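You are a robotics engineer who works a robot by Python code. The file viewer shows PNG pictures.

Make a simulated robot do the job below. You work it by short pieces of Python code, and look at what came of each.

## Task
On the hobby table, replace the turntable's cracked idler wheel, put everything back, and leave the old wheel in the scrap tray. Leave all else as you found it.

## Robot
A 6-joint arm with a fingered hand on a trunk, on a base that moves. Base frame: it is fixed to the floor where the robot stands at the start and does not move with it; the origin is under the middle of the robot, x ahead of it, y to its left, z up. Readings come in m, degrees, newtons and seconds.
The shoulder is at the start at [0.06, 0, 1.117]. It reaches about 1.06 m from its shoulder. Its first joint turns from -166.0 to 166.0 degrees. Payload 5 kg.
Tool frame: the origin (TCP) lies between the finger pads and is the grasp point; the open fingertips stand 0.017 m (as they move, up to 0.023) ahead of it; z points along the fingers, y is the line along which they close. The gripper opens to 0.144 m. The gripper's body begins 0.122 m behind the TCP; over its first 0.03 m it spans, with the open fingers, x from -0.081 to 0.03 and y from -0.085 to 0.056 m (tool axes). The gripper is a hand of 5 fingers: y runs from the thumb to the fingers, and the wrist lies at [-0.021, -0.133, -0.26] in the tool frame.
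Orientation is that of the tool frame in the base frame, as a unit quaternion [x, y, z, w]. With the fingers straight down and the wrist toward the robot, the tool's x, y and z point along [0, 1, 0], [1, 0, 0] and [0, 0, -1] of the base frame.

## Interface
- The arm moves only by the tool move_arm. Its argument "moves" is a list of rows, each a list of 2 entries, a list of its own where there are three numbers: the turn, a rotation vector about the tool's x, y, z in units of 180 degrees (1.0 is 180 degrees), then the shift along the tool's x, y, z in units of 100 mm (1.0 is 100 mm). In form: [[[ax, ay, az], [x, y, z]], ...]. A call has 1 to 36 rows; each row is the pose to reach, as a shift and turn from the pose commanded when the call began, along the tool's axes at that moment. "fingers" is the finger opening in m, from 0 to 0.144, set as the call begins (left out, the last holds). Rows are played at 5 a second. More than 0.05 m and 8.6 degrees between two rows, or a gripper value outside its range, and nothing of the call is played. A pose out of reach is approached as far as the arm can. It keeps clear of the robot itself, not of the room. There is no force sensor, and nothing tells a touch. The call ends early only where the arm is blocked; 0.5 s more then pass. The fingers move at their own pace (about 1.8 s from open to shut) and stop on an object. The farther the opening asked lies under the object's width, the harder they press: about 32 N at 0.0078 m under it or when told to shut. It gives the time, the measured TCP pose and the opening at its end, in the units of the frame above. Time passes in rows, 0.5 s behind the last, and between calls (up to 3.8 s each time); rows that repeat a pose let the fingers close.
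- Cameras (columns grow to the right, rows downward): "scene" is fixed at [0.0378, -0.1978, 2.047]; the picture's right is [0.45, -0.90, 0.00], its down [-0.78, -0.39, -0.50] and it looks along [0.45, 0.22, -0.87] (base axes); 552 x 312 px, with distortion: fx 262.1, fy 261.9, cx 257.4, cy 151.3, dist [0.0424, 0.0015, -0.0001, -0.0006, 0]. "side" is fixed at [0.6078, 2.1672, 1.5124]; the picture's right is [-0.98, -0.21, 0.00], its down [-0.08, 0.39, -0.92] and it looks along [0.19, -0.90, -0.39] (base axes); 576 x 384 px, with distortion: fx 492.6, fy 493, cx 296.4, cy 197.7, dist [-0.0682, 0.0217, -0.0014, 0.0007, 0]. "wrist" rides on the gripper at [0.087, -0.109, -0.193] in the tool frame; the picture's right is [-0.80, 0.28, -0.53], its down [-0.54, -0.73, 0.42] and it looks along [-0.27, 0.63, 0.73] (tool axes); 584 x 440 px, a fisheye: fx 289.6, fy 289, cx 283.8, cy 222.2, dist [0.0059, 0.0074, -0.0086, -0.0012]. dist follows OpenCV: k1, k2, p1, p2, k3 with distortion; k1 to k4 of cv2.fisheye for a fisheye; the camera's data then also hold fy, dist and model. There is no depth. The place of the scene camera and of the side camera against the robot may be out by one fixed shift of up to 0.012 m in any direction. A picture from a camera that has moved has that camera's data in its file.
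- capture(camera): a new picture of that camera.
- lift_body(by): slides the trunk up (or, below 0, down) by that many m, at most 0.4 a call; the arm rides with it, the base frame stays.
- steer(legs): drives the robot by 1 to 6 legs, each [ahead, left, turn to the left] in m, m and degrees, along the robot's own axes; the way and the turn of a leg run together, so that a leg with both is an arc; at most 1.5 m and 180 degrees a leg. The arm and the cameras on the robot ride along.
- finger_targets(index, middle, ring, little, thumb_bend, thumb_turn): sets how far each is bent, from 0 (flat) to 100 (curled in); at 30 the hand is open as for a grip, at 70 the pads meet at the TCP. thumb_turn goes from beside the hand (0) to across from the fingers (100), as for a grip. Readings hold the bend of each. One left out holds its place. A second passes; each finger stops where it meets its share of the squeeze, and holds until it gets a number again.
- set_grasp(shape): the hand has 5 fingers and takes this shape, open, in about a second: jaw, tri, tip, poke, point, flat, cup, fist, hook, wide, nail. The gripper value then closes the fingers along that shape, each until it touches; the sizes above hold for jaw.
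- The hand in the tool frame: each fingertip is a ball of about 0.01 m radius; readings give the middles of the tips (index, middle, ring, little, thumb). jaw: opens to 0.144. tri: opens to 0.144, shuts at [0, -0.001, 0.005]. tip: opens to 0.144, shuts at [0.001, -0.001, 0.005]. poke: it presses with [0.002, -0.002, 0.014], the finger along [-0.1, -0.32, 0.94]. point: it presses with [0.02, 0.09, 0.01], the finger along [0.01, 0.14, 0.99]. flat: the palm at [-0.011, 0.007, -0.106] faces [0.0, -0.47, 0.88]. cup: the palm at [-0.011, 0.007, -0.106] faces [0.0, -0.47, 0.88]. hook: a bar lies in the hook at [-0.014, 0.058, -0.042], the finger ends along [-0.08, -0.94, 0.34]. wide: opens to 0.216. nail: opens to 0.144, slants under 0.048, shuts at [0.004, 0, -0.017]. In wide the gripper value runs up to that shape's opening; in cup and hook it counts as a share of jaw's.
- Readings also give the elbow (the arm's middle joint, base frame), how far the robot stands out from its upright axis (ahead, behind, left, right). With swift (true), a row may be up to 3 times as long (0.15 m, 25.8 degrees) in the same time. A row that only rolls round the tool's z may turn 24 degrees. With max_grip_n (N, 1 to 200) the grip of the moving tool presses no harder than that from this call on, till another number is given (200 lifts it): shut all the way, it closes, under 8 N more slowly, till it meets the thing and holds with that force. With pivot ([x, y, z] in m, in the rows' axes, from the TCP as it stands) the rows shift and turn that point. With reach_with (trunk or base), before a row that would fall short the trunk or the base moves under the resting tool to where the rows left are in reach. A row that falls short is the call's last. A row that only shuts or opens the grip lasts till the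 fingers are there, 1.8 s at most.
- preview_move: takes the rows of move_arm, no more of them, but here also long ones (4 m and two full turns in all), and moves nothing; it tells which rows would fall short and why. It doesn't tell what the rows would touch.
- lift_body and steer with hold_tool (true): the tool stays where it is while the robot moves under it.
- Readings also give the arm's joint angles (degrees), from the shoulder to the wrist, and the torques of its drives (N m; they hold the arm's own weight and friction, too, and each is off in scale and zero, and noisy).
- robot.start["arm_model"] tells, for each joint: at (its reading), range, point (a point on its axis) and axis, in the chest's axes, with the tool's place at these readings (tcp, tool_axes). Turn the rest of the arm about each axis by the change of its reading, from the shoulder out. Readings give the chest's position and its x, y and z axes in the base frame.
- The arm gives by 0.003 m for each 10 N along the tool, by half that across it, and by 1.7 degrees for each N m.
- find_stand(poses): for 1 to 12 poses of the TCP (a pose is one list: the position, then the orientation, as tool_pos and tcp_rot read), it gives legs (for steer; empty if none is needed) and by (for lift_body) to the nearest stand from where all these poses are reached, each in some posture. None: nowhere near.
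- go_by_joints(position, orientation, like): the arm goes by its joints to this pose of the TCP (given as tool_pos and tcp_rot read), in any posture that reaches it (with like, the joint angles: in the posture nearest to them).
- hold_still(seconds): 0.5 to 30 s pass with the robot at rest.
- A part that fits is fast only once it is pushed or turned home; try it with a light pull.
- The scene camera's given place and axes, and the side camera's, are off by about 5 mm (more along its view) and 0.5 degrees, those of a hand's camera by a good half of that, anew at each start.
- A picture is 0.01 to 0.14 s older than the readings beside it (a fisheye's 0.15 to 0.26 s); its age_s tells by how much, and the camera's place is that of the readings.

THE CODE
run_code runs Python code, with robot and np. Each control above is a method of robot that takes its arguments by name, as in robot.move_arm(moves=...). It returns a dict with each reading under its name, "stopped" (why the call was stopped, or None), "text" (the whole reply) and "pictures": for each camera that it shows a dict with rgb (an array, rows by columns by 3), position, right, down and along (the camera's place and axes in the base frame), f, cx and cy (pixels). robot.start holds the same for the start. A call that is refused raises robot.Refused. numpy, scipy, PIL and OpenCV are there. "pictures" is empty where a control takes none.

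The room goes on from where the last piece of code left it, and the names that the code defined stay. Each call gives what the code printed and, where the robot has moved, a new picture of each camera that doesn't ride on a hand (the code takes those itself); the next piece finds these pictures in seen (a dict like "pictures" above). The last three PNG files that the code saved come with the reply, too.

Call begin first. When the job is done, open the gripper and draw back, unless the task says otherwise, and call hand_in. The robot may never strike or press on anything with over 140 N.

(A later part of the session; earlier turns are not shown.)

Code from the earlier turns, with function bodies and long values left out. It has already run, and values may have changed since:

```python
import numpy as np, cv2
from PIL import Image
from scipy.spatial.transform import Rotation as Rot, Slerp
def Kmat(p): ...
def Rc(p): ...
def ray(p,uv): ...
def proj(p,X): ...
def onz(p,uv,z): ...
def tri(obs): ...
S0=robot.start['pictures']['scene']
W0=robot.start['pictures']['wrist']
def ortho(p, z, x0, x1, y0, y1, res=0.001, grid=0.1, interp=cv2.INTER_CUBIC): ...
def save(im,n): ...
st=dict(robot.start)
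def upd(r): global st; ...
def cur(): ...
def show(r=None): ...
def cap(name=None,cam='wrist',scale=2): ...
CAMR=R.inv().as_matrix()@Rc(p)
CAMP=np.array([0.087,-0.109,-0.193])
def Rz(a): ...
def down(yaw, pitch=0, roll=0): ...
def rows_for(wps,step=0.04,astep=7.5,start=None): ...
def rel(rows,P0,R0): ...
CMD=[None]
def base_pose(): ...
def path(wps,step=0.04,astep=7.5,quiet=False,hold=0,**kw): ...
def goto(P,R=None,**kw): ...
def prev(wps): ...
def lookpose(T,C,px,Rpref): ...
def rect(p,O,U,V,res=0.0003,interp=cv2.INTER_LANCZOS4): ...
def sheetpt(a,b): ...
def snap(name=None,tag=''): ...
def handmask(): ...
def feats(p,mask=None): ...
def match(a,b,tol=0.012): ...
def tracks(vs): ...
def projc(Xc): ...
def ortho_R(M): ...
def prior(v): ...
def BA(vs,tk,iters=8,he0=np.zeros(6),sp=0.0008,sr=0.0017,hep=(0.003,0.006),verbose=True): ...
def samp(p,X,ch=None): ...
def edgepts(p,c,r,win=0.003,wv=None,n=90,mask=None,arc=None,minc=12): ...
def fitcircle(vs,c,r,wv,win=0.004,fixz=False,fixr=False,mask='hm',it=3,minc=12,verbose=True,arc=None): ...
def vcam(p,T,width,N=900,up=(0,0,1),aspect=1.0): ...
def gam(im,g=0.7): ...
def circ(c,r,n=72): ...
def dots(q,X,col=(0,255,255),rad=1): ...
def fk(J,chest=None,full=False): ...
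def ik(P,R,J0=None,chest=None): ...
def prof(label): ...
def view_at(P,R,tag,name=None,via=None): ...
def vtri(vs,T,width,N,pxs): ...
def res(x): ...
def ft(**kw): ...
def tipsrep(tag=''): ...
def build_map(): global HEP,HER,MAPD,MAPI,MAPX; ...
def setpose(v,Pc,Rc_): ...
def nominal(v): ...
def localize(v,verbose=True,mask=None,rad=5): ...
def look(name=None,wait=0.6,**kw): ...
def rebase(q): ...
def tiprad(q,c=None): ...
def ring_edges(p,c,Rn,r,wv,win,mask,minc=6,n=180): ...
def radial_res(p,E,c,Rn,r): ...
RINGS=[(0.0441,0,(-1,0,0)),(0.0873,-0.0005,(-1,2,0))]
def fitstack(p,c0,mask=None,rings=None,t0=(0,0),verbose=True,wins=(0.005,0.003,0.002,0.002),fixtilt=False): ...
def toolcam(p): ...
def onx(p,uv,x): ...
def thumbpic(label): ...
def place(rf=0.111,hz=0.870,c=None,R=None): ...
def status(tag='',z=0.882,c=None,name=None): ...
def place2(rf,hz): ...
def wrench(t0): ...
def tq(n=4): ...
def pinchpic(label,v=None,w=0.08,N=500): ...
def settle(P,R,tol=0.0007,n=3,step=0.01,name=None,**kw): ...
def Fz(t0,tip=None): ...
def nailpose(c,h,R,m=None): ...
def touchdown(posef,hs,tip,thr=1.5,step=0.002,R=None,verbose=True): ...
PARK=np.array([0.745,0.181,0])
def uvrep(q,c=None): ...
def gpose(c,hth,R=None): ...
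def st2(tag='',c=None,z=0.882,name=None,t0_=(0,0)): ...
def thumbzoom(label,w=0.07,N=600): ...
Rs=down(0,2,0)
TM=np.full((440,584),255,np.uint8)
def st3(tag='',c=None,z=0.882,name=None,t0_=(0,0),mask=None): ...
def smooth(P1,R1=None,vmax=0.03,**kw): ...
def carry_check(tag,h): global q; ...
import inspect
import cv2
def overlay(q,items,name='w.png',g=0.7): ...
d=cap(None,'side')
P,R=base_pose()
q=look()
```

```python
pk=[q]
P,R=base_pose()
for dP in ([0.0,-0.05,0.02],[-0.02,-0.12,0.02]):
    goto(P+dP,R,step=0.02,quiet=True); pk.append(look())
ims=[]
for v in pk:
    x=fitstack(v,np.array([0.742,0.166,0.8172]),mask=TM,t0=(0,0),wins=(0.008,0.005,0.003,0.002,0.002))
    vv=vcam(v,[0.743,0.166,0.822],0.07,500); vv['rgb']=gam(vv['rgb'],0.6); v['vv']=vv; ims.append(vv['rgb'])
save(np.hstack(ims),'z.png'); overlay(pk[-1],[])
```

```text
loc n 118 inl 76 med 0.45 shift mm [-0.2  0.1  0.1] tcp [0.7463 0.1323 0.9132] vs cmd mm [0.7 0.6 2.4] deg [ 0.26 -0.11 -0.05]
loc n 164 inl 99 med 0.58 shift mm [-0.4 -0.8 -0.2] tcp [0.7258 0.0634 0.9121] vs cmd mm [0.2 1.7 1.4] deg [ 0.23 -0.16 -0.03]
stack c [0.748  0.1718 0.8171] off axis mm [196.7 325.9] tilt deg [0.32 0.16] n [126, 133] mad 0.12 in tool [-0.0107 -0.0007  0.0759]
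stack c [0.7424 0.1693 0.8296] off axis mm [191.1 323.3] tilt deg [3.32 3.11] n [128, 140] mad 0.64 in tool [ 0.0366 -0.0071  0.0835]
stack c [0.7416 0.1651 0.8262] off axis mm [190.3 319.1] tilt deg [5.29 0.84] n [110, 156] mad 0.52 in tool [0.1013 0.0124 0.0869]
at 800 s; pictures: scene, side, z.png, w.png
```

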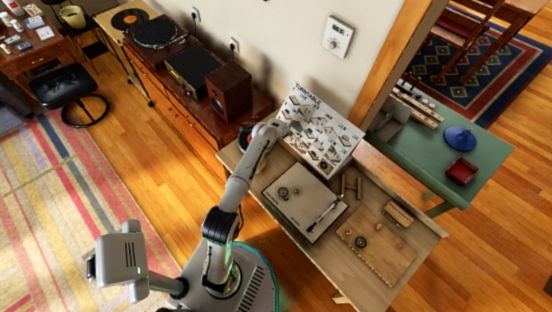

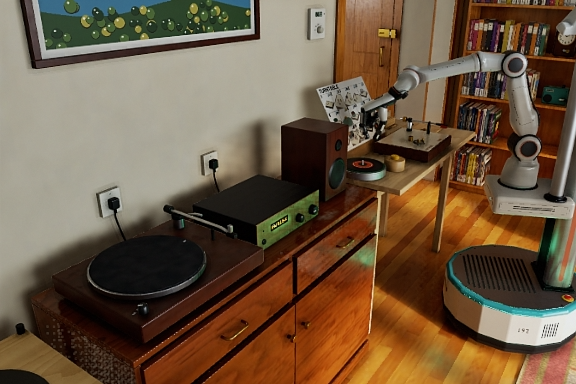

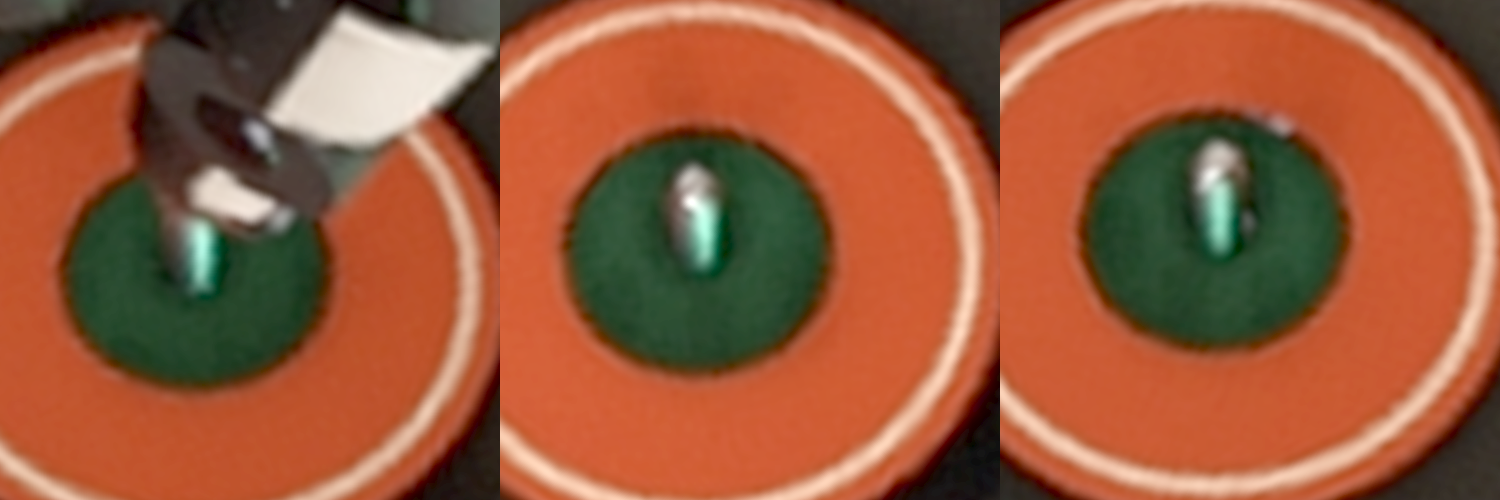

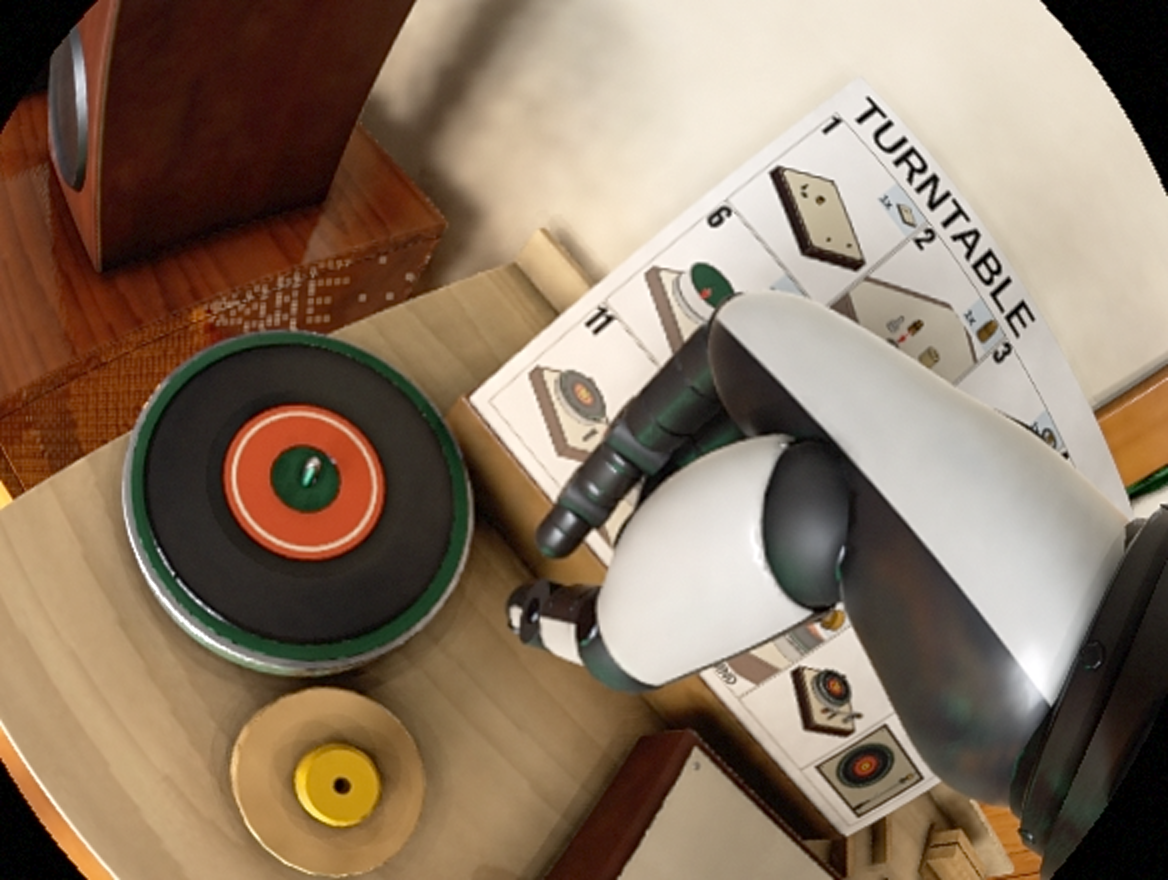

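```python
for v in pk: x=fitstack(v,np.array([0.748,0.1718,0.8171]),mask=TM,t0=(0,0),wins=(0.003,0.002,0.002))
print(tri([(pk[1]['vv'],(194,165)),(pk[2]['vv'],(219,141))]))
for z in (0.830,0.832,0.835): print(z,onz(pk[1]['vv'],np.array([194,165.]),z),onz(pk[2]['vv'],np.array([219,141.]),z))
print(onz(pk[0]['vv'],np.array([198,298.]),0.8153),onz(pk[1]['vv'],np.array([200,277.]),0.8153),onz(pk[2]['vv'],np.array([222,262.]),0.8153))
print(RINGS)
```

```text
stack c [0.748  0.1718 0.8171] off axis mm [196.7 325.9] tilt deg [0.32 0.16] n [126, 133] mad 0.12 in tool [-0.0107 -0.0007  0.0759]
stack c [0.7484 0.1717 0.817 ] off axis mm [197.1 325.7] tilt deg [ 0.22 -0.02] n [180, 154] mad 0.13 in tool [ 0.039  -0.0015  0.0963]
stack c [0.7483 0.1718 0.8169] off axis mm [197.  325.9] tilt deg [ 0.22 -0.17] n [180, 180] mad 0.15 in tool [0.1081 0.0188 0.0965]
(array([0.7498, 0.1711, 0.8406]), [array([0.1, 1. ]), array([ 0.4, -0.9])])
0.83 [0.7547 0.1691 0.83  ] [0.7553 0.172  0.83  ]
0.832 [0.7538 0.1695 0.832 ] [0.7542 0.1718 0.832 ]
0.835 [0.7525 0.17   0.835 ] [0.7526 0.1716 0.835 ]
[0.7451 0.1741 0.8153] [0.7448 0.173  0.8153] [0.7438 0.1701 0.8153]
[(0.0441, 0, (-1, 0, 0)), (0.0873, -0.0005, (-1, 2, 0))]
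at 800 s; pictures: none, as the robot has not moved
```

```python
s=seen['scene']
print(onz(S0,np.array([283,192.4]),0.85),onz(S0,np.array([286.2,197.8]),0.85),onz(S0,np.array([296.8,190.6]),0.855))
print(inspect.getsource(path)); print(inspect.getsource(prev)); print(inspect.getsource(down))
T=np.array([0.505,-0.12,0.85])
for C,Rp in [(T+[-0.07,0.02,0.21],down(0,0,0)),(T+[-0.14,0.08,0.2],down(0,0,0)),(T+[-0.02,0.12,0.22],down(-30,0,0)),(T+[-0.12,-0.06,0.22],down(20,0,0))]:
    P,R=lookpose(T,np.array(C),(190,230),Rp); print(P,R.apply([0,0,1]).round(2),R.apply([0,1,0]).round(2))
```

```text
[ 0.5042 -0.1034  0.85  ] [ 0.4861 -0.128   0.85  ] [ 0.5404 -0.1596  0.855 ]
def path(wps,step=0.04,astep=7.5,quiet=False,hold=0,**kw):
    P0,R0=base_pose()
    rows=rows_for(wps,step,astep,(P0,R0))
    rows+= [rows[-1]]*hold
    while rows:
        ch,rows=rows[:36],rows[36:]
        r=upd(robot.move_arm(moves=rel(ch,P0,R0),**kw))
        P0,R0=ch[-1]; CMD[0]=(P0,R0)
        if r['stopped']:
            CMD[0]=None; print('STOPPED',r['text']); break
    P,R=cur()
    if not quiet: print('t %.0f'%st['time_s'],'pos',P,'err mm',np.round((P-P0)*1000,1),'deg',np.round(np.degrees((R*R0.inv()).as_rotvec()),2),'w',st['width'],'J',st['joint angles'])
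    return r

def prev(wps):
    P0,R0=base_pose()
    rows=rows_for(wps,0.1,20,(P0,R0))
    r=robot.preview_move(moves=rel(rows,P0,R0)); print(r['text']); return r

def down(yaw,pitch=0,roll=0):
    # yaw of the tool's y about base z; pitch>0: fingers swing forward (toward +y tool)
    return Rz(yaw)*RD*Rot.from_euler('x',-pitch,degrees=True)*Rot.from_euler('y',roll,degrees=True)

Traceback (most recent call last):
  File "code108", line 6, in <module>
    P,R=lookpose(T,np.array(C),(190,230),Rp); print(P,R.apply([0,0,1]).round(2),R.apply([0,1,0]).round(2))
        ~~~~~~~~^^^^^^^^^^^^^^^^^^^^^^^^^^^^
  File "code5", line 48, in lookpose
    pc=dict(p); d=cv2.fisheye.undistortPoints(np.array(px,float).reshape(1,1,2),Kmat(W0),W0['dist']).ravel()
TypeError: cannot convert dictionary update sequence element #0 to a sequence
at 800 s; pictures: none, as the robot has not moved
```

```python
def lookpose(T,C,px,Rpref):
    d=cv2.fisheye.undistortPoints(np.array(px,float).reshape(1,1,2),Kmat(W0),W0['dist']).ravel()
    dt=CAMR@np.r_[d,1]; dt/=np.linalg.norm(dt)
    a=Rpref.apply(dt); b=np.array(T,float)-C; b/=np.linalg.norm(b)
    ax=np.cross(a,b); ang=np.arctan2(np.linalg.norm(ax),a@b)
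    R=Rot.from_rotvec(ax/np.linalg.norm(ax)*ang)*Rpref
    return np.array(C)-R.apply(CAMP),R
T=np.array([0.51,-0.12,0.85]); VP=[]
for C,Rp in [(T+[-0.08,0.02,0.22],down(0,0,0)),(T+[-0.15,0.08,0.19],down(0,0,0)),(T+[-0.02,0.13,0.22],down(-40,0,0)),(T+[-0.13,-0.07,0.21],down(20,0,0))]:
    P,R=lookpose(T,np.array(C),(190,260),Rp); VP.append((P,R)); print(P,R.apply([0,0,1]).round(2),R.apply([0,1,0]).round(2))
print(base_pose()[0])
```

```text
[ 0.524  -0.1907  0.8709] [-0.07 -0.01 -1.  ] [ 1.   -0.01 -0.07]
[ 0.4983 -0.1779  0.9038] [ 0.22 -0.24 -0.94] [ 0.97 -0.06  0.24]
[ 0.4713 -0.1621  0.9065] [-0.17 -0.18 -0.97] [ 0.69 -0.72  0.02]
[ 0.538  -0.1884  0.8819] [ 0.12  0.19 -0.97] [0.9  0.39 0.19]
[0.7256 0.0617 0.9107]
at 800 s; pictures: none, as the robot has not moved
```

```python
VP=[]
for C,Rp in [(T+[-0.08,0.02,0.255],down(0,0,0)),(T+[-0.15,0.08,0.195],down(0,0,0)),(T+[-0.02,0.13,0.22],down(-40,0,0)),(T+[-0.14,-0.07,0.235],down(20,0,0))]:
    P,R=lookpose(T,np.array(C),(190,260),Rp); VP.append((P,R)); print(P)
goto([0.66,-0.03,0.95],Rs,step=0.03,quiet=True)
iv=[]; ims=[]
for P,R in VP:
    path([(base_pose()[0]*[1,1,0]+[0,0,0.93],base_pose()[1]),(P*[1,1,0]+[0,0,0.93],R),(P,R)],step=0.03,astep=6,hold=1)
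    v=look(); iv.append(v)
    vv=vcam(v,T,0.14,700); vv['rgb']=gam(vv['rgb'],0.7); v['vv']=vv; ims.append(vv['rgb'])
save(np.vstack([np.hstack(ims[:2]),np.hstack(ims[2:])]),'z.png'); overlay(iv[1],[])
```

```text
[ 0.5151 -0.1884  0.9009]
[ 0.4968 -0.177   0.9064]
[ 0.4713 -0.1621  0.9065]
[ 0.5252 -0.1942  0.9045]
t 804 pos [ 0.5145 -0.1889  0.9019] err mm [-0.6 -0.5  1. ] deg [ 0.03  0.09 -0.25] w 0.0127 J [29.9, -8.9, 0.0, 114.4, 4.0, 56.1, -53.6]
loc n 621 inl 451 med 0.38 shift mm [ 0.2 -0.3 -0.9] tcp [ 0.5152 -0.1883  0.9014] vs cmd mm [0.1 0.1 0.4] deg [ 0.06 -0.01 -0.27]
t 806 pos [ 0.4995 -0.1785  0.9312] err mm [ 2.7 -1.5 24.8] deg [1.83 2.58 0.52] w 0.0127 J [26.5, -27.6, 0.0, 132.1, 9.8, 31.8, -46.5]
loc n 661 inl 492 med 0.36 shift mm [ 0.4  0.7 -0.7] tcp [ 0.4994 -0.178   0.9304] vs cmd mm [ 2.6 -1.  24. ] deg [1.91 2.56 0.42]
t 808 pos [ 0.5009 -0.179   0.9479] err mm [ 29.6 -16.9  41.4] deg [ -1.38 -10.39  43.21] w 0.0127 J [26.5, -27.8, 0.0, 129.8, 7.7, 34.7, -45.8]
loc n 664 inl 517 med 0.33 shift mm [ 0.2 -0.2 -0.8] tcp [ 0.5007 -0.1789  0.9476] vs cmd mm [ 29.4 -16.8  41.2] deg [ -1.31 -10.43  43.09]
t 809 pos [ 0.501  -0.179   0.9477] err mm [-24.2  15.2  43.2] deg [-17.21  -4.14 -29.43] w 0.0127 J [26.5, -27.8, 0.0, 129.8, 7.7, 34.7, -45.8]
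loc n 661 inl 508 med 0.33 shift mm [ 0.2 -0.1 -0.8] tcp [ 0.5006 -0.1789  0.9476] vs cmd mm [-24.5  15.4  43.2] deg [-17.14  -4.11 -29.55]
at 809 s; pictures: scene, side, z.png, w.png
```

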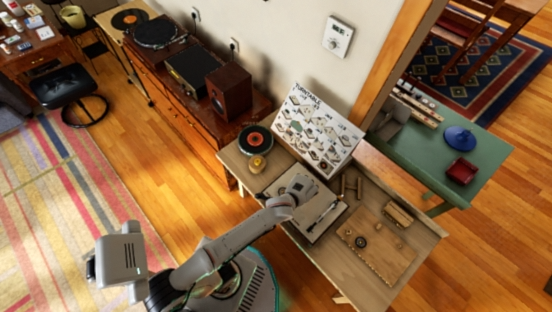

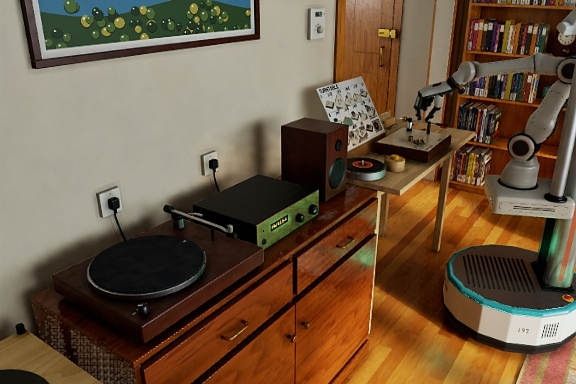

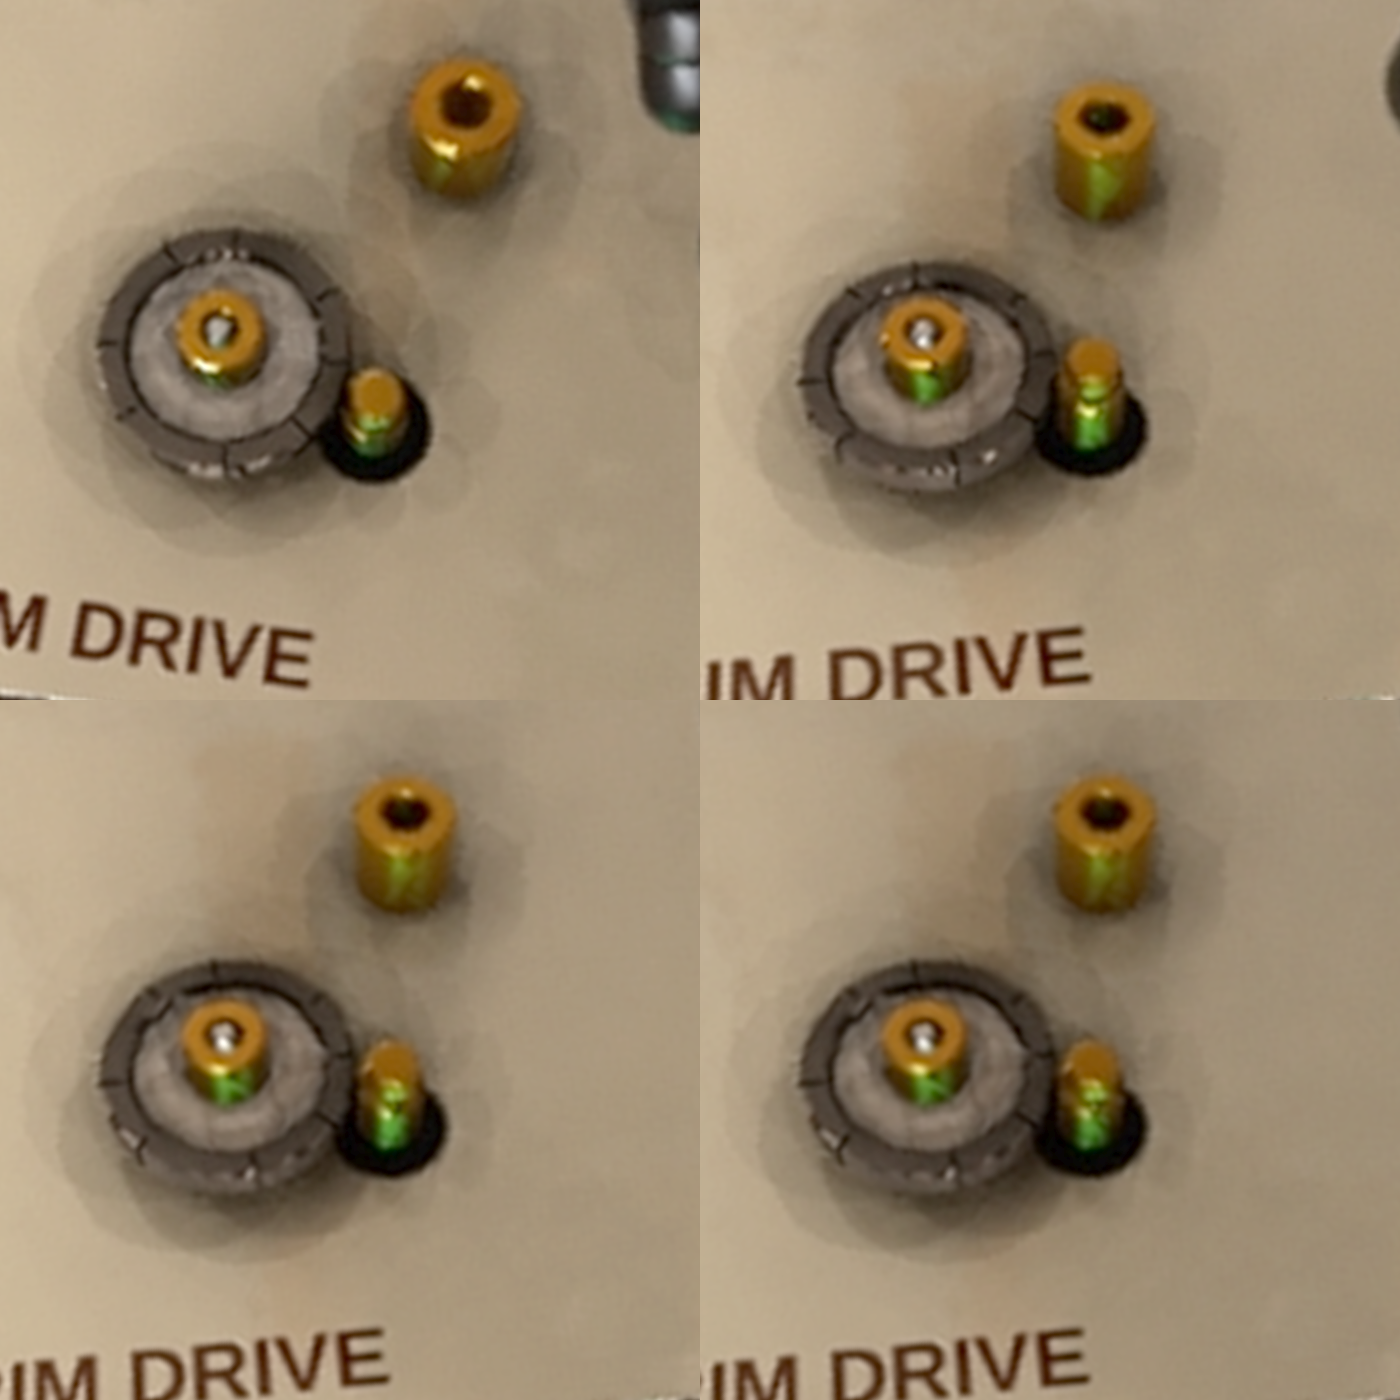

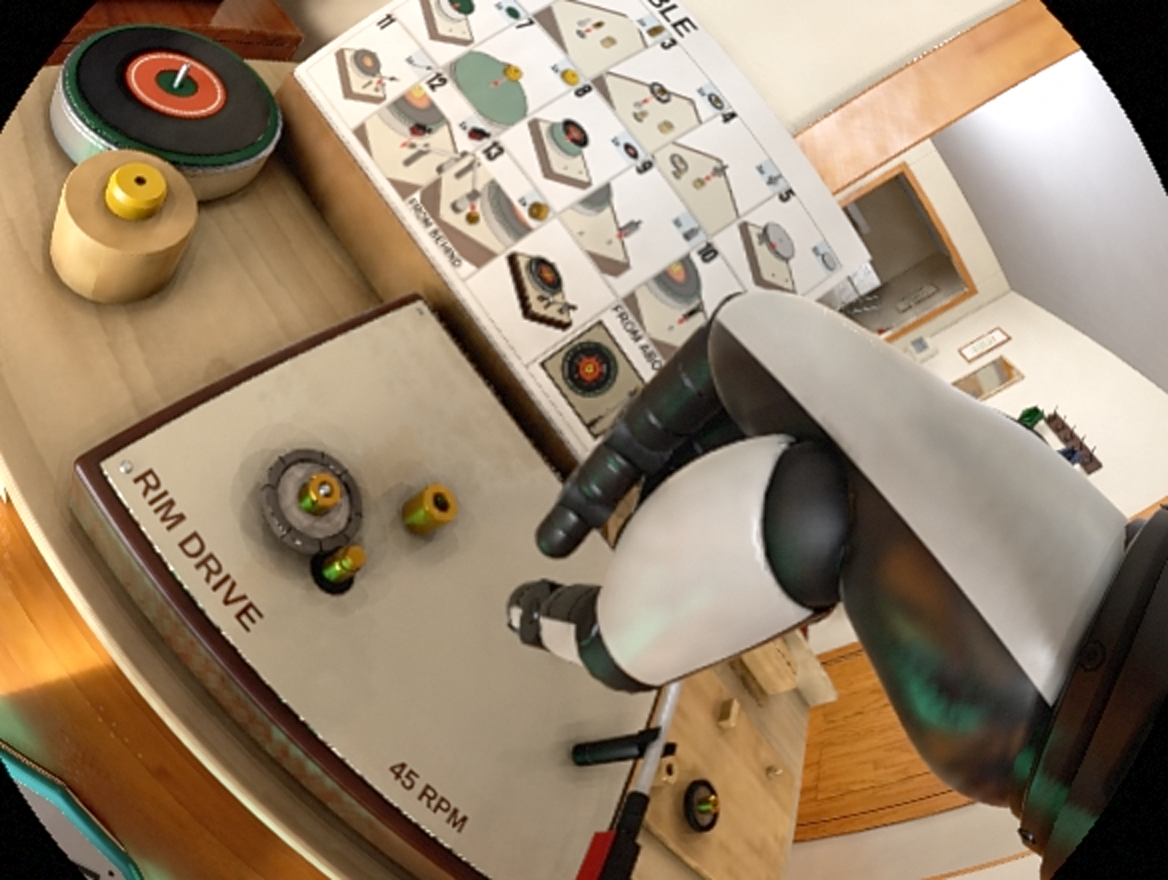

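```python
CMD[0]=None
print(st['text'][:1500])
o=lambda i,u: (iv[i]['vv'],u)
print('hub top',tri([o(0,(219,329)),o(1,(223,332)),o(2,(223,338))]))
print('bearing top',tri([o(0,(465,103)),o(1,(403,117)),o(2,(404,112))]))
print('pulley top',tri([o(0,(373,392)),o(1,(392,356)),o(2,(389,360))]))
print('pulley base',tri([o(0,(376,435)),o(1,(391,429)),o(2,(390,430))]))
print('disc',tri([o(0,(224,354)),o(1,(229,364)),o(2,(229,369))]))
```

```text
time_s: 809.2
tool_pos: [0.501, -0.179, 0.9477]
tcp_rot: [0.727, 0.673, -0.008, 0.135]
width: 0.0127
shape: tip
bend: [66.0, 93.0, 95.0, 96.0, 67.0, 100.0]
fingertips: [[0.0014, 0.0156, 0.0055], [-0.0134, -0.0047, -0.0656], [-0.0361, -0.0106, -0.0789], [-0.051, -0.0114, -0.0872], [-0.0004, -0.0174, 0.005]]
joint angles: [26.5, -27.8, 0.0, 129.8, 7.7, 34.7, -45.8]
joint torques: [0.01, -5.52, -0.66, -19.57, 0.91, -2.58, 0.0]
elbow: [-0.0569, 0.0564, 1.2265]
trunk travel left (down, up): [-0.306, 0.284]
robot x, y, heading: [0.0031, 0.0023, -0.2]
stands out: [0.553, 0.319, 0.319, 0.322]
chest position: [0.0103, -0.0101, 0.8988]
chest axes: [[0.9999, 0.0001, -0.0117], [0.0, 0.9999, 0.0116], [0.0117, -0.0116, 0.9999]]
hub top (array([ 0.5153, -0.0958,  0.8647]), [array([0. , 0.2]), array([-0.2,  1.4]), array([ 0.1, -1.6])])
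bearing top (array([ 0.5523, -0.1543,  0.861 ]), [array([0.4, 0.3]), array([-0.1,  0.3]), array([-0.3, -0.5])])
pulley top (array([ 0.4962, -0.1213,  0.865 ]), [array([1.2, 0.7]), array([-2.1, -0.1]), array([ 0.7, -0.2])])
pulley base (array([ 0.494 , -0.1211,  0.842 ]), [array([-2. , -0.9]), array([0.7, 0.7]), array([ 1.5, -0.3])])
disc (array([ 0.5127, -0.0954,  0.8575]), [array([-0.8, -0.2]), array([0.3, 1.5]), array([ 0.5, -1.5])])
at 809 s; pictures: none, as the robot has not moved
```

```python
def pv(P,R):
    P0,R0_=base_pose(); rows=rows_for([(np.array(P,float),R)],0.1,20,(P0,R0_))
    r=robot.preview_move(moves=rel(rows,P0,R0_)); return r['text'].split('\n')
ID=np.array([0.514,-0.096,0]); NW=np.array([0.4724,-0.5028,0])
for yaw in (-60,-40,-20,0,20,40,60,80):
    print(yaw,pv(ID+[0,0,0.87],down(yaw,0,0))[:2])
print()
for yaw in (-80,-60,-40,-20,0,20,40):
    print(yaw,pv(NW+[0,0,0.81],down(yaw,0,0))[:2])
```

```text
-60 ["would fall short: row 1, 2, 3 (row 1: the arm would meet the robot's body; short by 0.038 m and 19.0 degrees; another posture of the arm reaches the last pose; with reach_with the robot looks for a place from which the rows are in reach)", 'fingertips at the last pose, as now bent (base frame): [[0.521, -0.108, 0.865], [0.498, -0.097, 0.936], [0.476, -0.104, 0.949], [0.462, -0.111, 0.958], [0.503, -0.079, 0.866]]']
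-40 ["would fall short: row 1, 2 (row 1: the arm would meet the robot's body; short by 0.057 m and 19.0 degrees; another posture of the arm reaches the last pose; with reach_with the robot looks for a place from which the rows are in reach)", 'fingertips at the last pose, as now bent (base frame): [[0.525, -0.104, 0.865], [0.5, -0.101, 0.936], [0.481, -0.116, 0.949], [0.471, -0.127, 0.958], [0.498, -0.083, 0.866]]']
-20 ['every row is in reach', 'fingertips at the last pose, as now bent (base frame): [[0.527, -0.099, 0.866], [0.503, -0.105, 0.936], [0.49, -0.125, 0.949], [0.484, -0.139, 0.958], [0.495, -0.088, 0.866]]']
0 ['every row is in reach', 'fingertips at the last pose, as now bent (base frame): [[0.528, -0.093, 0.866], [0.507, -0.108, 0.936], [0.502, -0.131, 0.949], [0.501, -0.146, 0.958], [0.494, -0.094, 0.865]]']
20 ['every row is in reach', 'fingertips at the last pose, as now bent (base frame): [[0.527, -0.088, 0.866], [0.512, -0.109, 0.936], [0.515, -0.132, 0.949], [0.519, -0.146, 0.958], [0.495, -0.101, 0.865]]']
40 ['every row is in reach', 'fingertips at the last pose, as now bent (base frame): [[0.524, -0.083, 0.866], [0.517, -0.108, 0.936], [0.527, -0.129, 0.949], [0.536, -0.141, 0.958], [0.498, -0.106, 0.865]]']
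60 ['every row is in reach', 'fingertips at the last pose, as now bent (base frame): [[0.519, -0.08, 0.866], [0.521, -0.106, 0.936], [0.538, -0.121, 0.949], [0.551, -0.13, 0.958], [0.503, -0.11, 0.865]]']
80 ['every row is in reach', 'fingertips at the last pose, as now bent (base frame): [[0.514, -0.079, 0.866], [0.524, -0.102, 0.936], [0.546, -0.111, 0.949], [0.56, -0.114, 0.958], [0.509, -0.112, 0.865]]']

-80 ['every row is in reach', 'fingertips at the last pose, as now bent (base frame): [[0.474, -0.517, 0.804], [0.457, -0.499, 0.875], [0.433, -0.498, 0.888], [0.418, -0.499, 0.897], [0.467, -0.483, 0.804]]']
-60 ["would fall short: row 1, 2, 3, 4 (row 1: the arm would meet the robot's body; short by 0.066 m and 11.0 degrees; another posture of the arm reaches the last pose; with reach_with the robot looks for a place from which the rows are in reach)", 'fingertips at the last pose, as now bent (base frame): [[0.479, -0.514, 0.804], [0.456, -0.503, 0.875], [0.434, -0.511, 0.888], [0.421, -0.517, 0.897], [0.461, -0.486, 0.804]]']
-40 ["would fall short: row 1, 2, 3, 4 (row 1: the arm would meet the robot's body; short by 0.071 m and 8.0 degrees; another posture of the arm reaches the last pose; with reach_with the robot looks for a place from which the rows are in reach)", 'fingertips at the last pose, as now bent (base frame): [[0.483, -0.511, 0.804], [0.458, -0.508, 0.875], [0.439, -0.522, 0.888], [0.429, -0.533, 0.897], [0.456, -0.49, 0.804]]']
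-20 ["would fall short: row 1, 2, 3, 4 (row 1: the arm would meet the robot's body; short by 0.075 m and 5.0 degrees; another posture of the arm reaches the last pose; with reach_with the robot looks for a place from which the rows are in reach)", 'fingertips at the last pose, as now bent (base frame): [[0.486, -0.506, 0.804], [0.461, -0.512, 0.875], [0.448, -0.532, 0.888], [0.442, -0.545, 0.897], [0.453, -0.495, 0.804]]']
0 ["would fall short: row 1, 2, 3, 4 (row 1: the arm would meet the robot's body; short by 0.078 m and 4.0 degrees; another posture of the arm reaches the last pose; with reach_with the robot looks for a place from which the rows are in reach)", 'fingertips at the last pose, as now bent (base frame): [[0.486, -0.5, 0.804], [0.465, -0.514, 0.875], [0.46, -0.537, 0.888], [0.459, -0.552, 0.897], [0.452, -0.501, 0.804]]']
20 ["would fall short: row 1, 2, 3, 4 (row 1: the arm would meet the robot's body; short by 0.08 m and 7.0 degrees; another posture of the arm reaches the last pose; with reach_with the robot looks for a place from which the rows are in reach)", 'fingertips at the last pose, as now bent (base frame): [[0.485, -0.495, 0.804], [0.47, -0.515, 0.875], [0.473, -0.539, 0.888], [0.477, -0.553, 0.897], [0.453, -0.507, 0.804]]']
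40 ["would fall short: row 1, 2, 3, 4 (row 1: the arm would meet the robot's body; short by 0.08 m and 11.0 degrees; another posture of the arm reaches the last pose; with reach_with the robot looks for a place from which the rows are in reach)", 'fingertips at the last pose, as now bent (base frame): [[0.482, -0.49, 0.804], [0.475, -0.514, 0.875], [0.486, -0.535, 0.888], [0.495, -0.548, 0.897], [0.456, -0.513, 0.804]]']
at 809 s; pictures: scene, side
```

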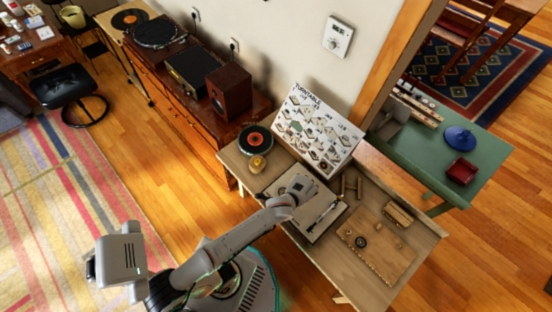

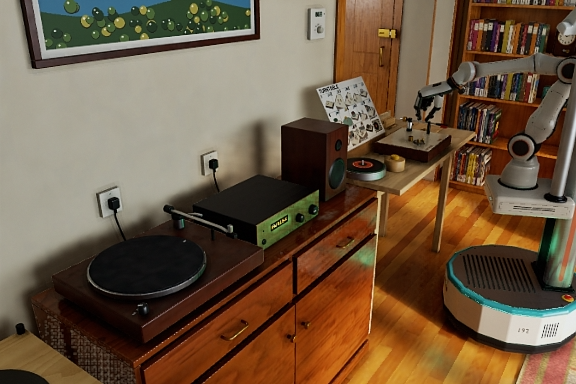

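```python
def path(wps,step=0.04,astep=7.5,quiet=False,hold=0,**kw):
    P0,R0=base_pose()
    rows=rows_for(wps,step,astep,(P0,R0))
    rows+= [rows[-1]]*hold
    while rows:
        ch,rows=rows[:36],rows[36:]
        r=upd(robot.move_arm(moves=rel(ch,P0,R0),**kw))
        P0,R0=ch[-1]; CMD[0]=(P0,R0)
        if r['stopped']:
            CMD[0]=None; print('STOPPED',r['text']); raise RuntimeError('stopped')
        P,R=cur()
        if np.linalg.norm(P-P0)>0.012 or np.degrees((R*R0.inv()).magnitude())>4:
            CMD[0]=None; print('SHORT',r['text'][:600]); raise RuntimeError('short')
    P,R=cur()
    if not quiet: print('t %.0f'%st['time_s'],'pos',P,'err mm',np.round((P-P0)*1000,1),'deg',np.round(np.degrees((R*R0.inv()).as_rotvec()),2),'w',st['width'],'J',st['joint angles'])
    return r
def okpath(wps,verbose=True):
    P0,R0_=base_pose(); rows=rows_for([(np.array(P,float),R) for P,R in wps],0.05,10,(P0,R0_))
    if len(rows)>36: rows=rows_for([(np.array(P,float),R) for P,R in wps],0.1,20,(P0,R0_))
    t=robot.preview_move(moves=rel(rows,P0,R0_))['text'].split('\n')[0]
    ok=t.startswith('every row')
    if not ok and verbose: print(t)
    return ok
goto([0.53,-0.17,0.94],down(10,0,0),step=0.02,astep=5)
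iv=iv[:3]; ims=[]
for yaw,off in [(-25,[-0.03,0.045,0]),(35,[-0.045,0.02,0]),(75,[-0.04,0.03,0])]:
    R=down(yaw,0,0); P=np.array([0.514,-0.105,0.905])+R.apply(off)
    wp=[(P+[0,0,0.01],R),(P,R)]
    if not okpath(wp): continue
    path(wp,step=0.03,astep=6,hold=1)
    v=look(); iv.append(v)
    vv=vcam(v,T,0.14,700); vv['rgb']=gam(vv['rgb'],0.7); v['vv']=vv; ims.append(vv['rgb'])
while len(ims)<4: ims.append(iv[0]['vv']['rgb'])
save(np.vstack([np.hstack(ims[:2]),np.hstack(ims[2:])]),'z.png'); overlay(iv[-1],[])
```

```text
t 811 pos [ 0.5276 -0.1697  0.9402] err mm [-2.4  0.3  0.2] deg [0.15 0.18 0.14] w 0.0127 J [31.5, -10.6, 0.0, 112.5, 13.8, 60.9, -71.4]
t 813 pos [ 0.5386 -0.1502  0.9058] err mm [-3.5  1.   0.8] deg [ 0.32 -0.07 -0.16] w 0.0127 J [16.8, -15.2, 0.0, 121.6, -19.6, 42.1, 2.8]
loc n 740 inl 532 med 0.38 shift mm [-0.2 -0.4 -0.9] tcp [ 0.5395 -0.1504  0.9055] vs cmd mm [-2.7  0.8  0.5] deg [ 0.31 -0.21 -0.13]
t 816 pos [ 0.5552 -0.1294  0.9044] err mm [-1.   1.  -0.6] deg [ 0.05 -0.15 -0.03] w 0.0127 J [28.7, -1.2, 0.0, 107.9, 18.8, 70.7, -99.3]
loc n 336 inl 246 med 0.38 shift mm [ 0.2  0.9 -0.2] tcp [ 0.5551 -0.1292  0.9054] vs cmd mm [-1.1  1.2  0.4] deg [ 0.08 -0.15 -0.22]
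t 819 pos [ 0.5592 -0.0849  0.9048] err mm [-1.2  1.5 -0.2] deg [ 0.26  0.2  -0.17] w 0.0127 J [23.7, 11.2, 0.0, 93.1, 5.8, 100.0, -136.6]
loc n 185 inl 123 med 0.44 shift mm [-0.   0.2 -0.5] tcp [ 0.5598 -0.085   0.9058] vs cmd mm [-0.6  1.4  0.8] deg [ 0.2   0.16 -0.19]
at 820 s; pictures: scene, side, z.png, w.png
```

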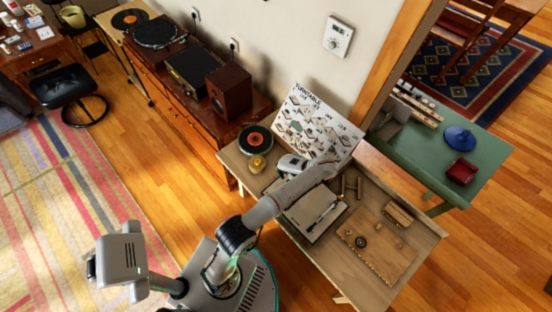

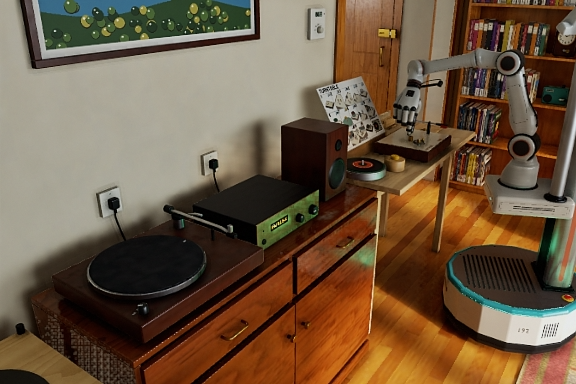

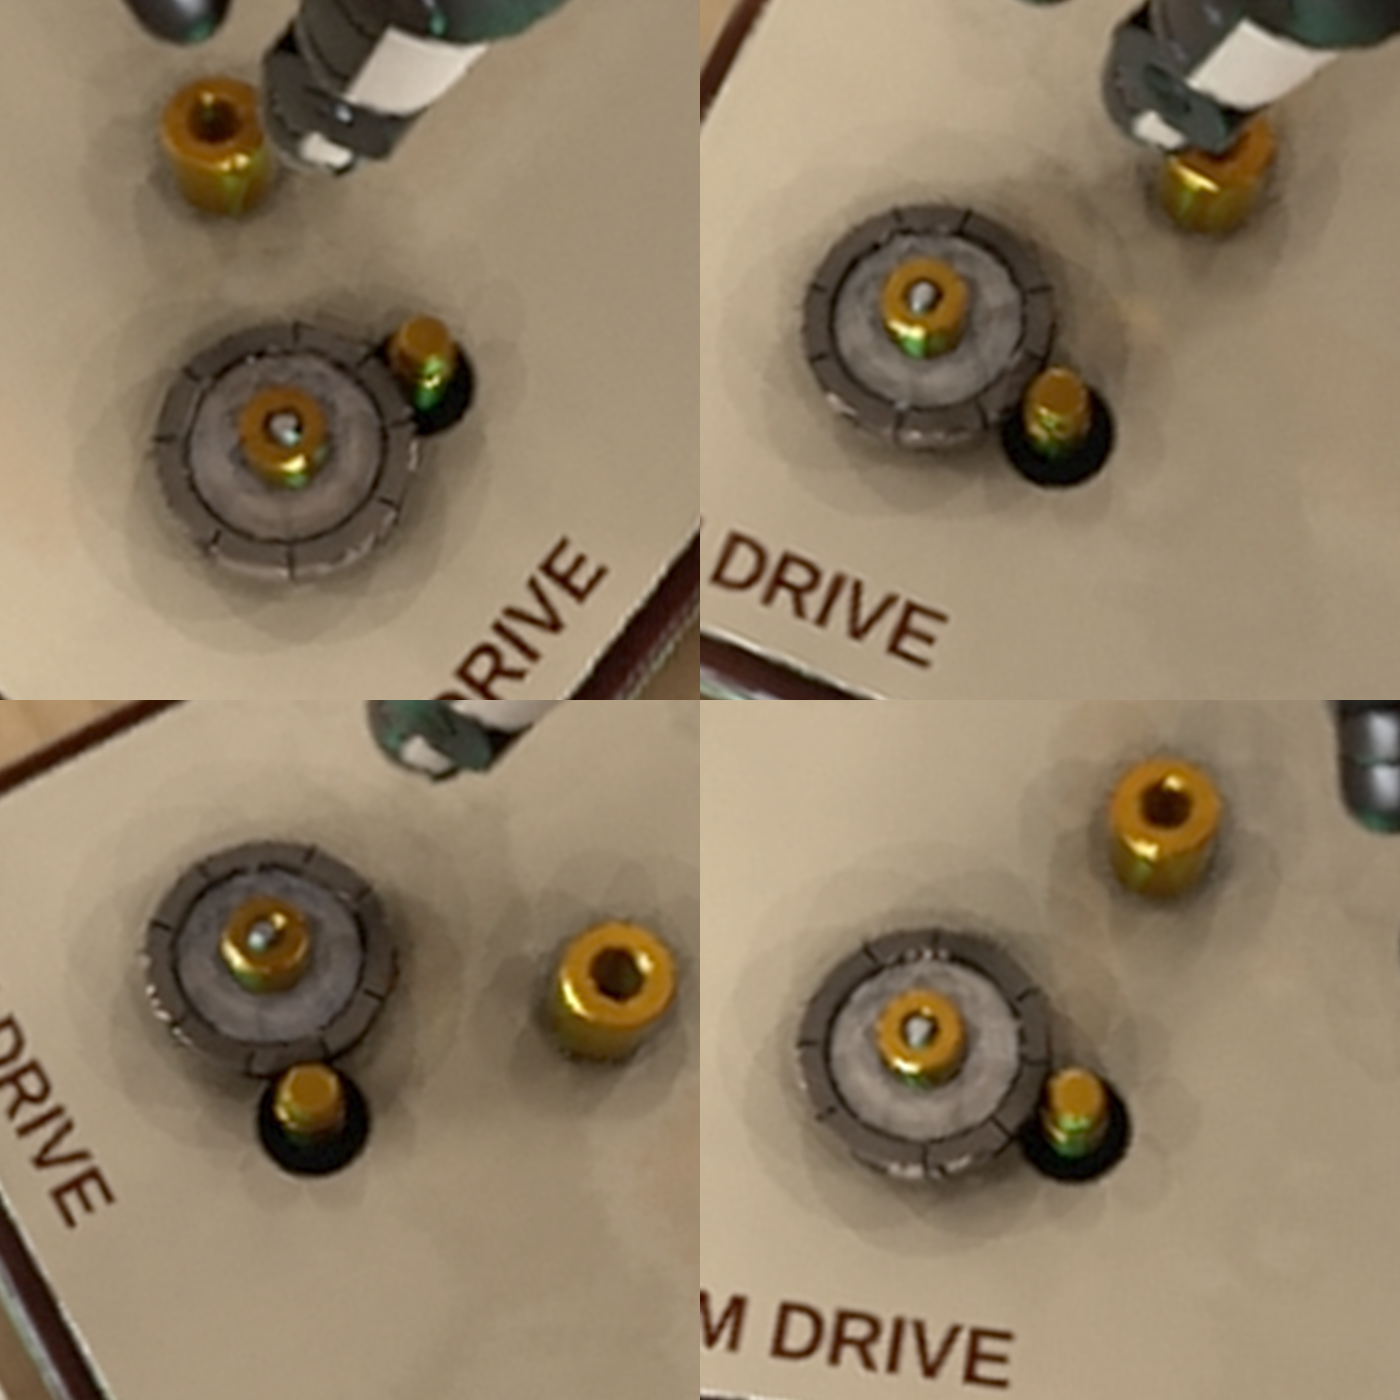

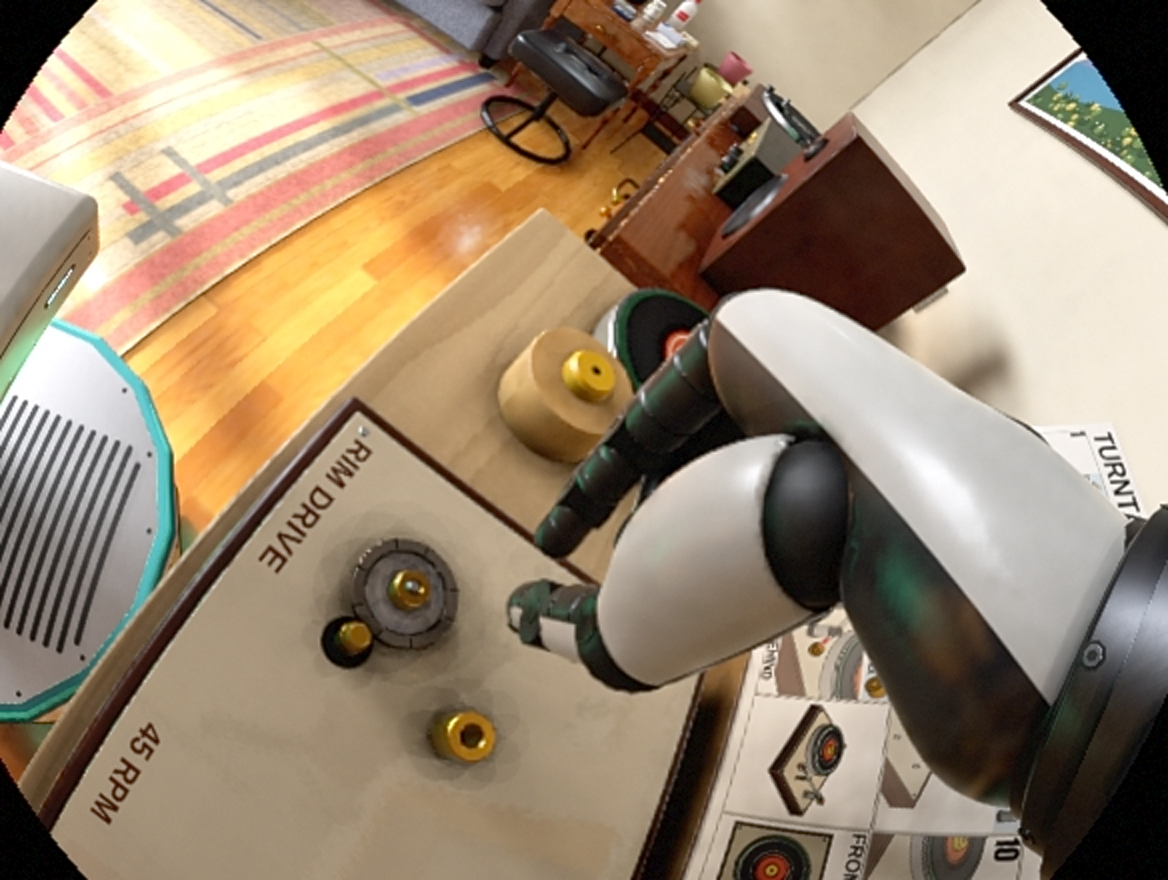

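```python
o=lambda i,u: (iv[i]['vv'],u)
hb,e=tri([o(0,(219,329)),o(1,(223,332)),o(2,(223,338)),o(3,(282,427)),o(4,(224,296)),o(5,(265,937))[:1]+((265,237),)]);print('hub top',hb,np.round(e,1).tolist())
bt,e=tri([o(0,(465,103)),o(1,(403,117)),o(2,(404,112)),o(3,(213,121)),o(5,(617,273))]);print('bearing top',bt,np.round(e,1).tolist())
pt,e=tri([o(0,(373,392)),o(1,(392,356)),o(2,(389,360)),o(3,(422,338)),o(4,(357,390)),o(5,(308,387))]);print('pulley top',pt,np.round(e,1).tolist())
pb,e=tri([o(0,(376,435)),o(1,(391,429)),o(2,(390,430)),o(3,(422,386)),o(4,(357,436)),o(5,(314,424))]);print('pulley base',pb,np.round(e,1).tolist())
dc,e=tri([o(0,(224,354)),o(1,(229,364)),o(2,(229,369)),o(3,(287,450)),o(4,(229,320)),o(5,(270,256))]);print('disc',dc,np.round(e,1).tolist())
ci,ri=fitcircle(iv,dc,0.0185,(-1,-1,-1),win=0.002,mask=None)
ims=[]
for i in (0,1,3,4,5,2):
    vv=vcam(iv[i],[0.508,-0.103,0.855],0.08,480); vv['rgb']=gam(vv['rgb'],0.7)
    dots(vv,circ(hb,0.008,24),(255,0,0)); dots(vv,circ([hb[0],hb[1],ci[2]],0.024,48),(0,255,255)); dots(vv,circ(ci,ri,36),(0,255,0)); dots(vv,circ(pt,0.0045,16),(0,0,255)); ims.append(vv['rgb'])
save(np.vstack([np.hstack(ims[:3]),np.hstack(ims[3:])]),'z.png')
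print(np.linalg.norm((hb-bt)[:2]),np.linalg.norm((hb-pt)[:2]),np.degrees(np.arctan2(*(pt-hb)[[1,0]])))
```

```text
hub top [ 0.5148 -0.0958  0.8653] [[0.4, 1.4], [0.8, 1.1], [1.1, -1.7], [-0.5, 0.4], [-1.0, 1.6], [1.3, -2.7]]
bearing top [ 0.5514 -0.1537  0.8622] [[-0.5, 2.0], [-0.2, 0.0], [-0.4, -0.4], [0.4, -0.6], [1.4, -0.7]]
pulley top [ 0.496  -0.1212  0.8654] [[0.9, 1.2], [-2.1, -0.3], [0.7, -0.3], [0.1, -0.7], [-0.7, 1.4], [1.2, -0.9]]
pulley base [ 0.495  -0.1216  0.8397] [[-1.2, -3.5], [-0.1, 1.9], [0.8, 0.5], [-0.9, -2.2], [0.6, 0.8], [-2.6, 0.7]]
disc [ 0.5144 -0.0957  0.8543] [[0.7, -3.8], [-0.4, 3.5], [-0.2, -0.2], [-0.6, -3.7], [-1.4, 1.2], [-2.1, 0.5]]
c [ 0.5147 -0.0958  0.8546] r 0.0181 n [89, 90, 89, 89, 90, 90] mad mm 0.17
0.06848882573434152 0.031609268343355645 -126.46622022980416
at 820 s; pictures: z.png
```

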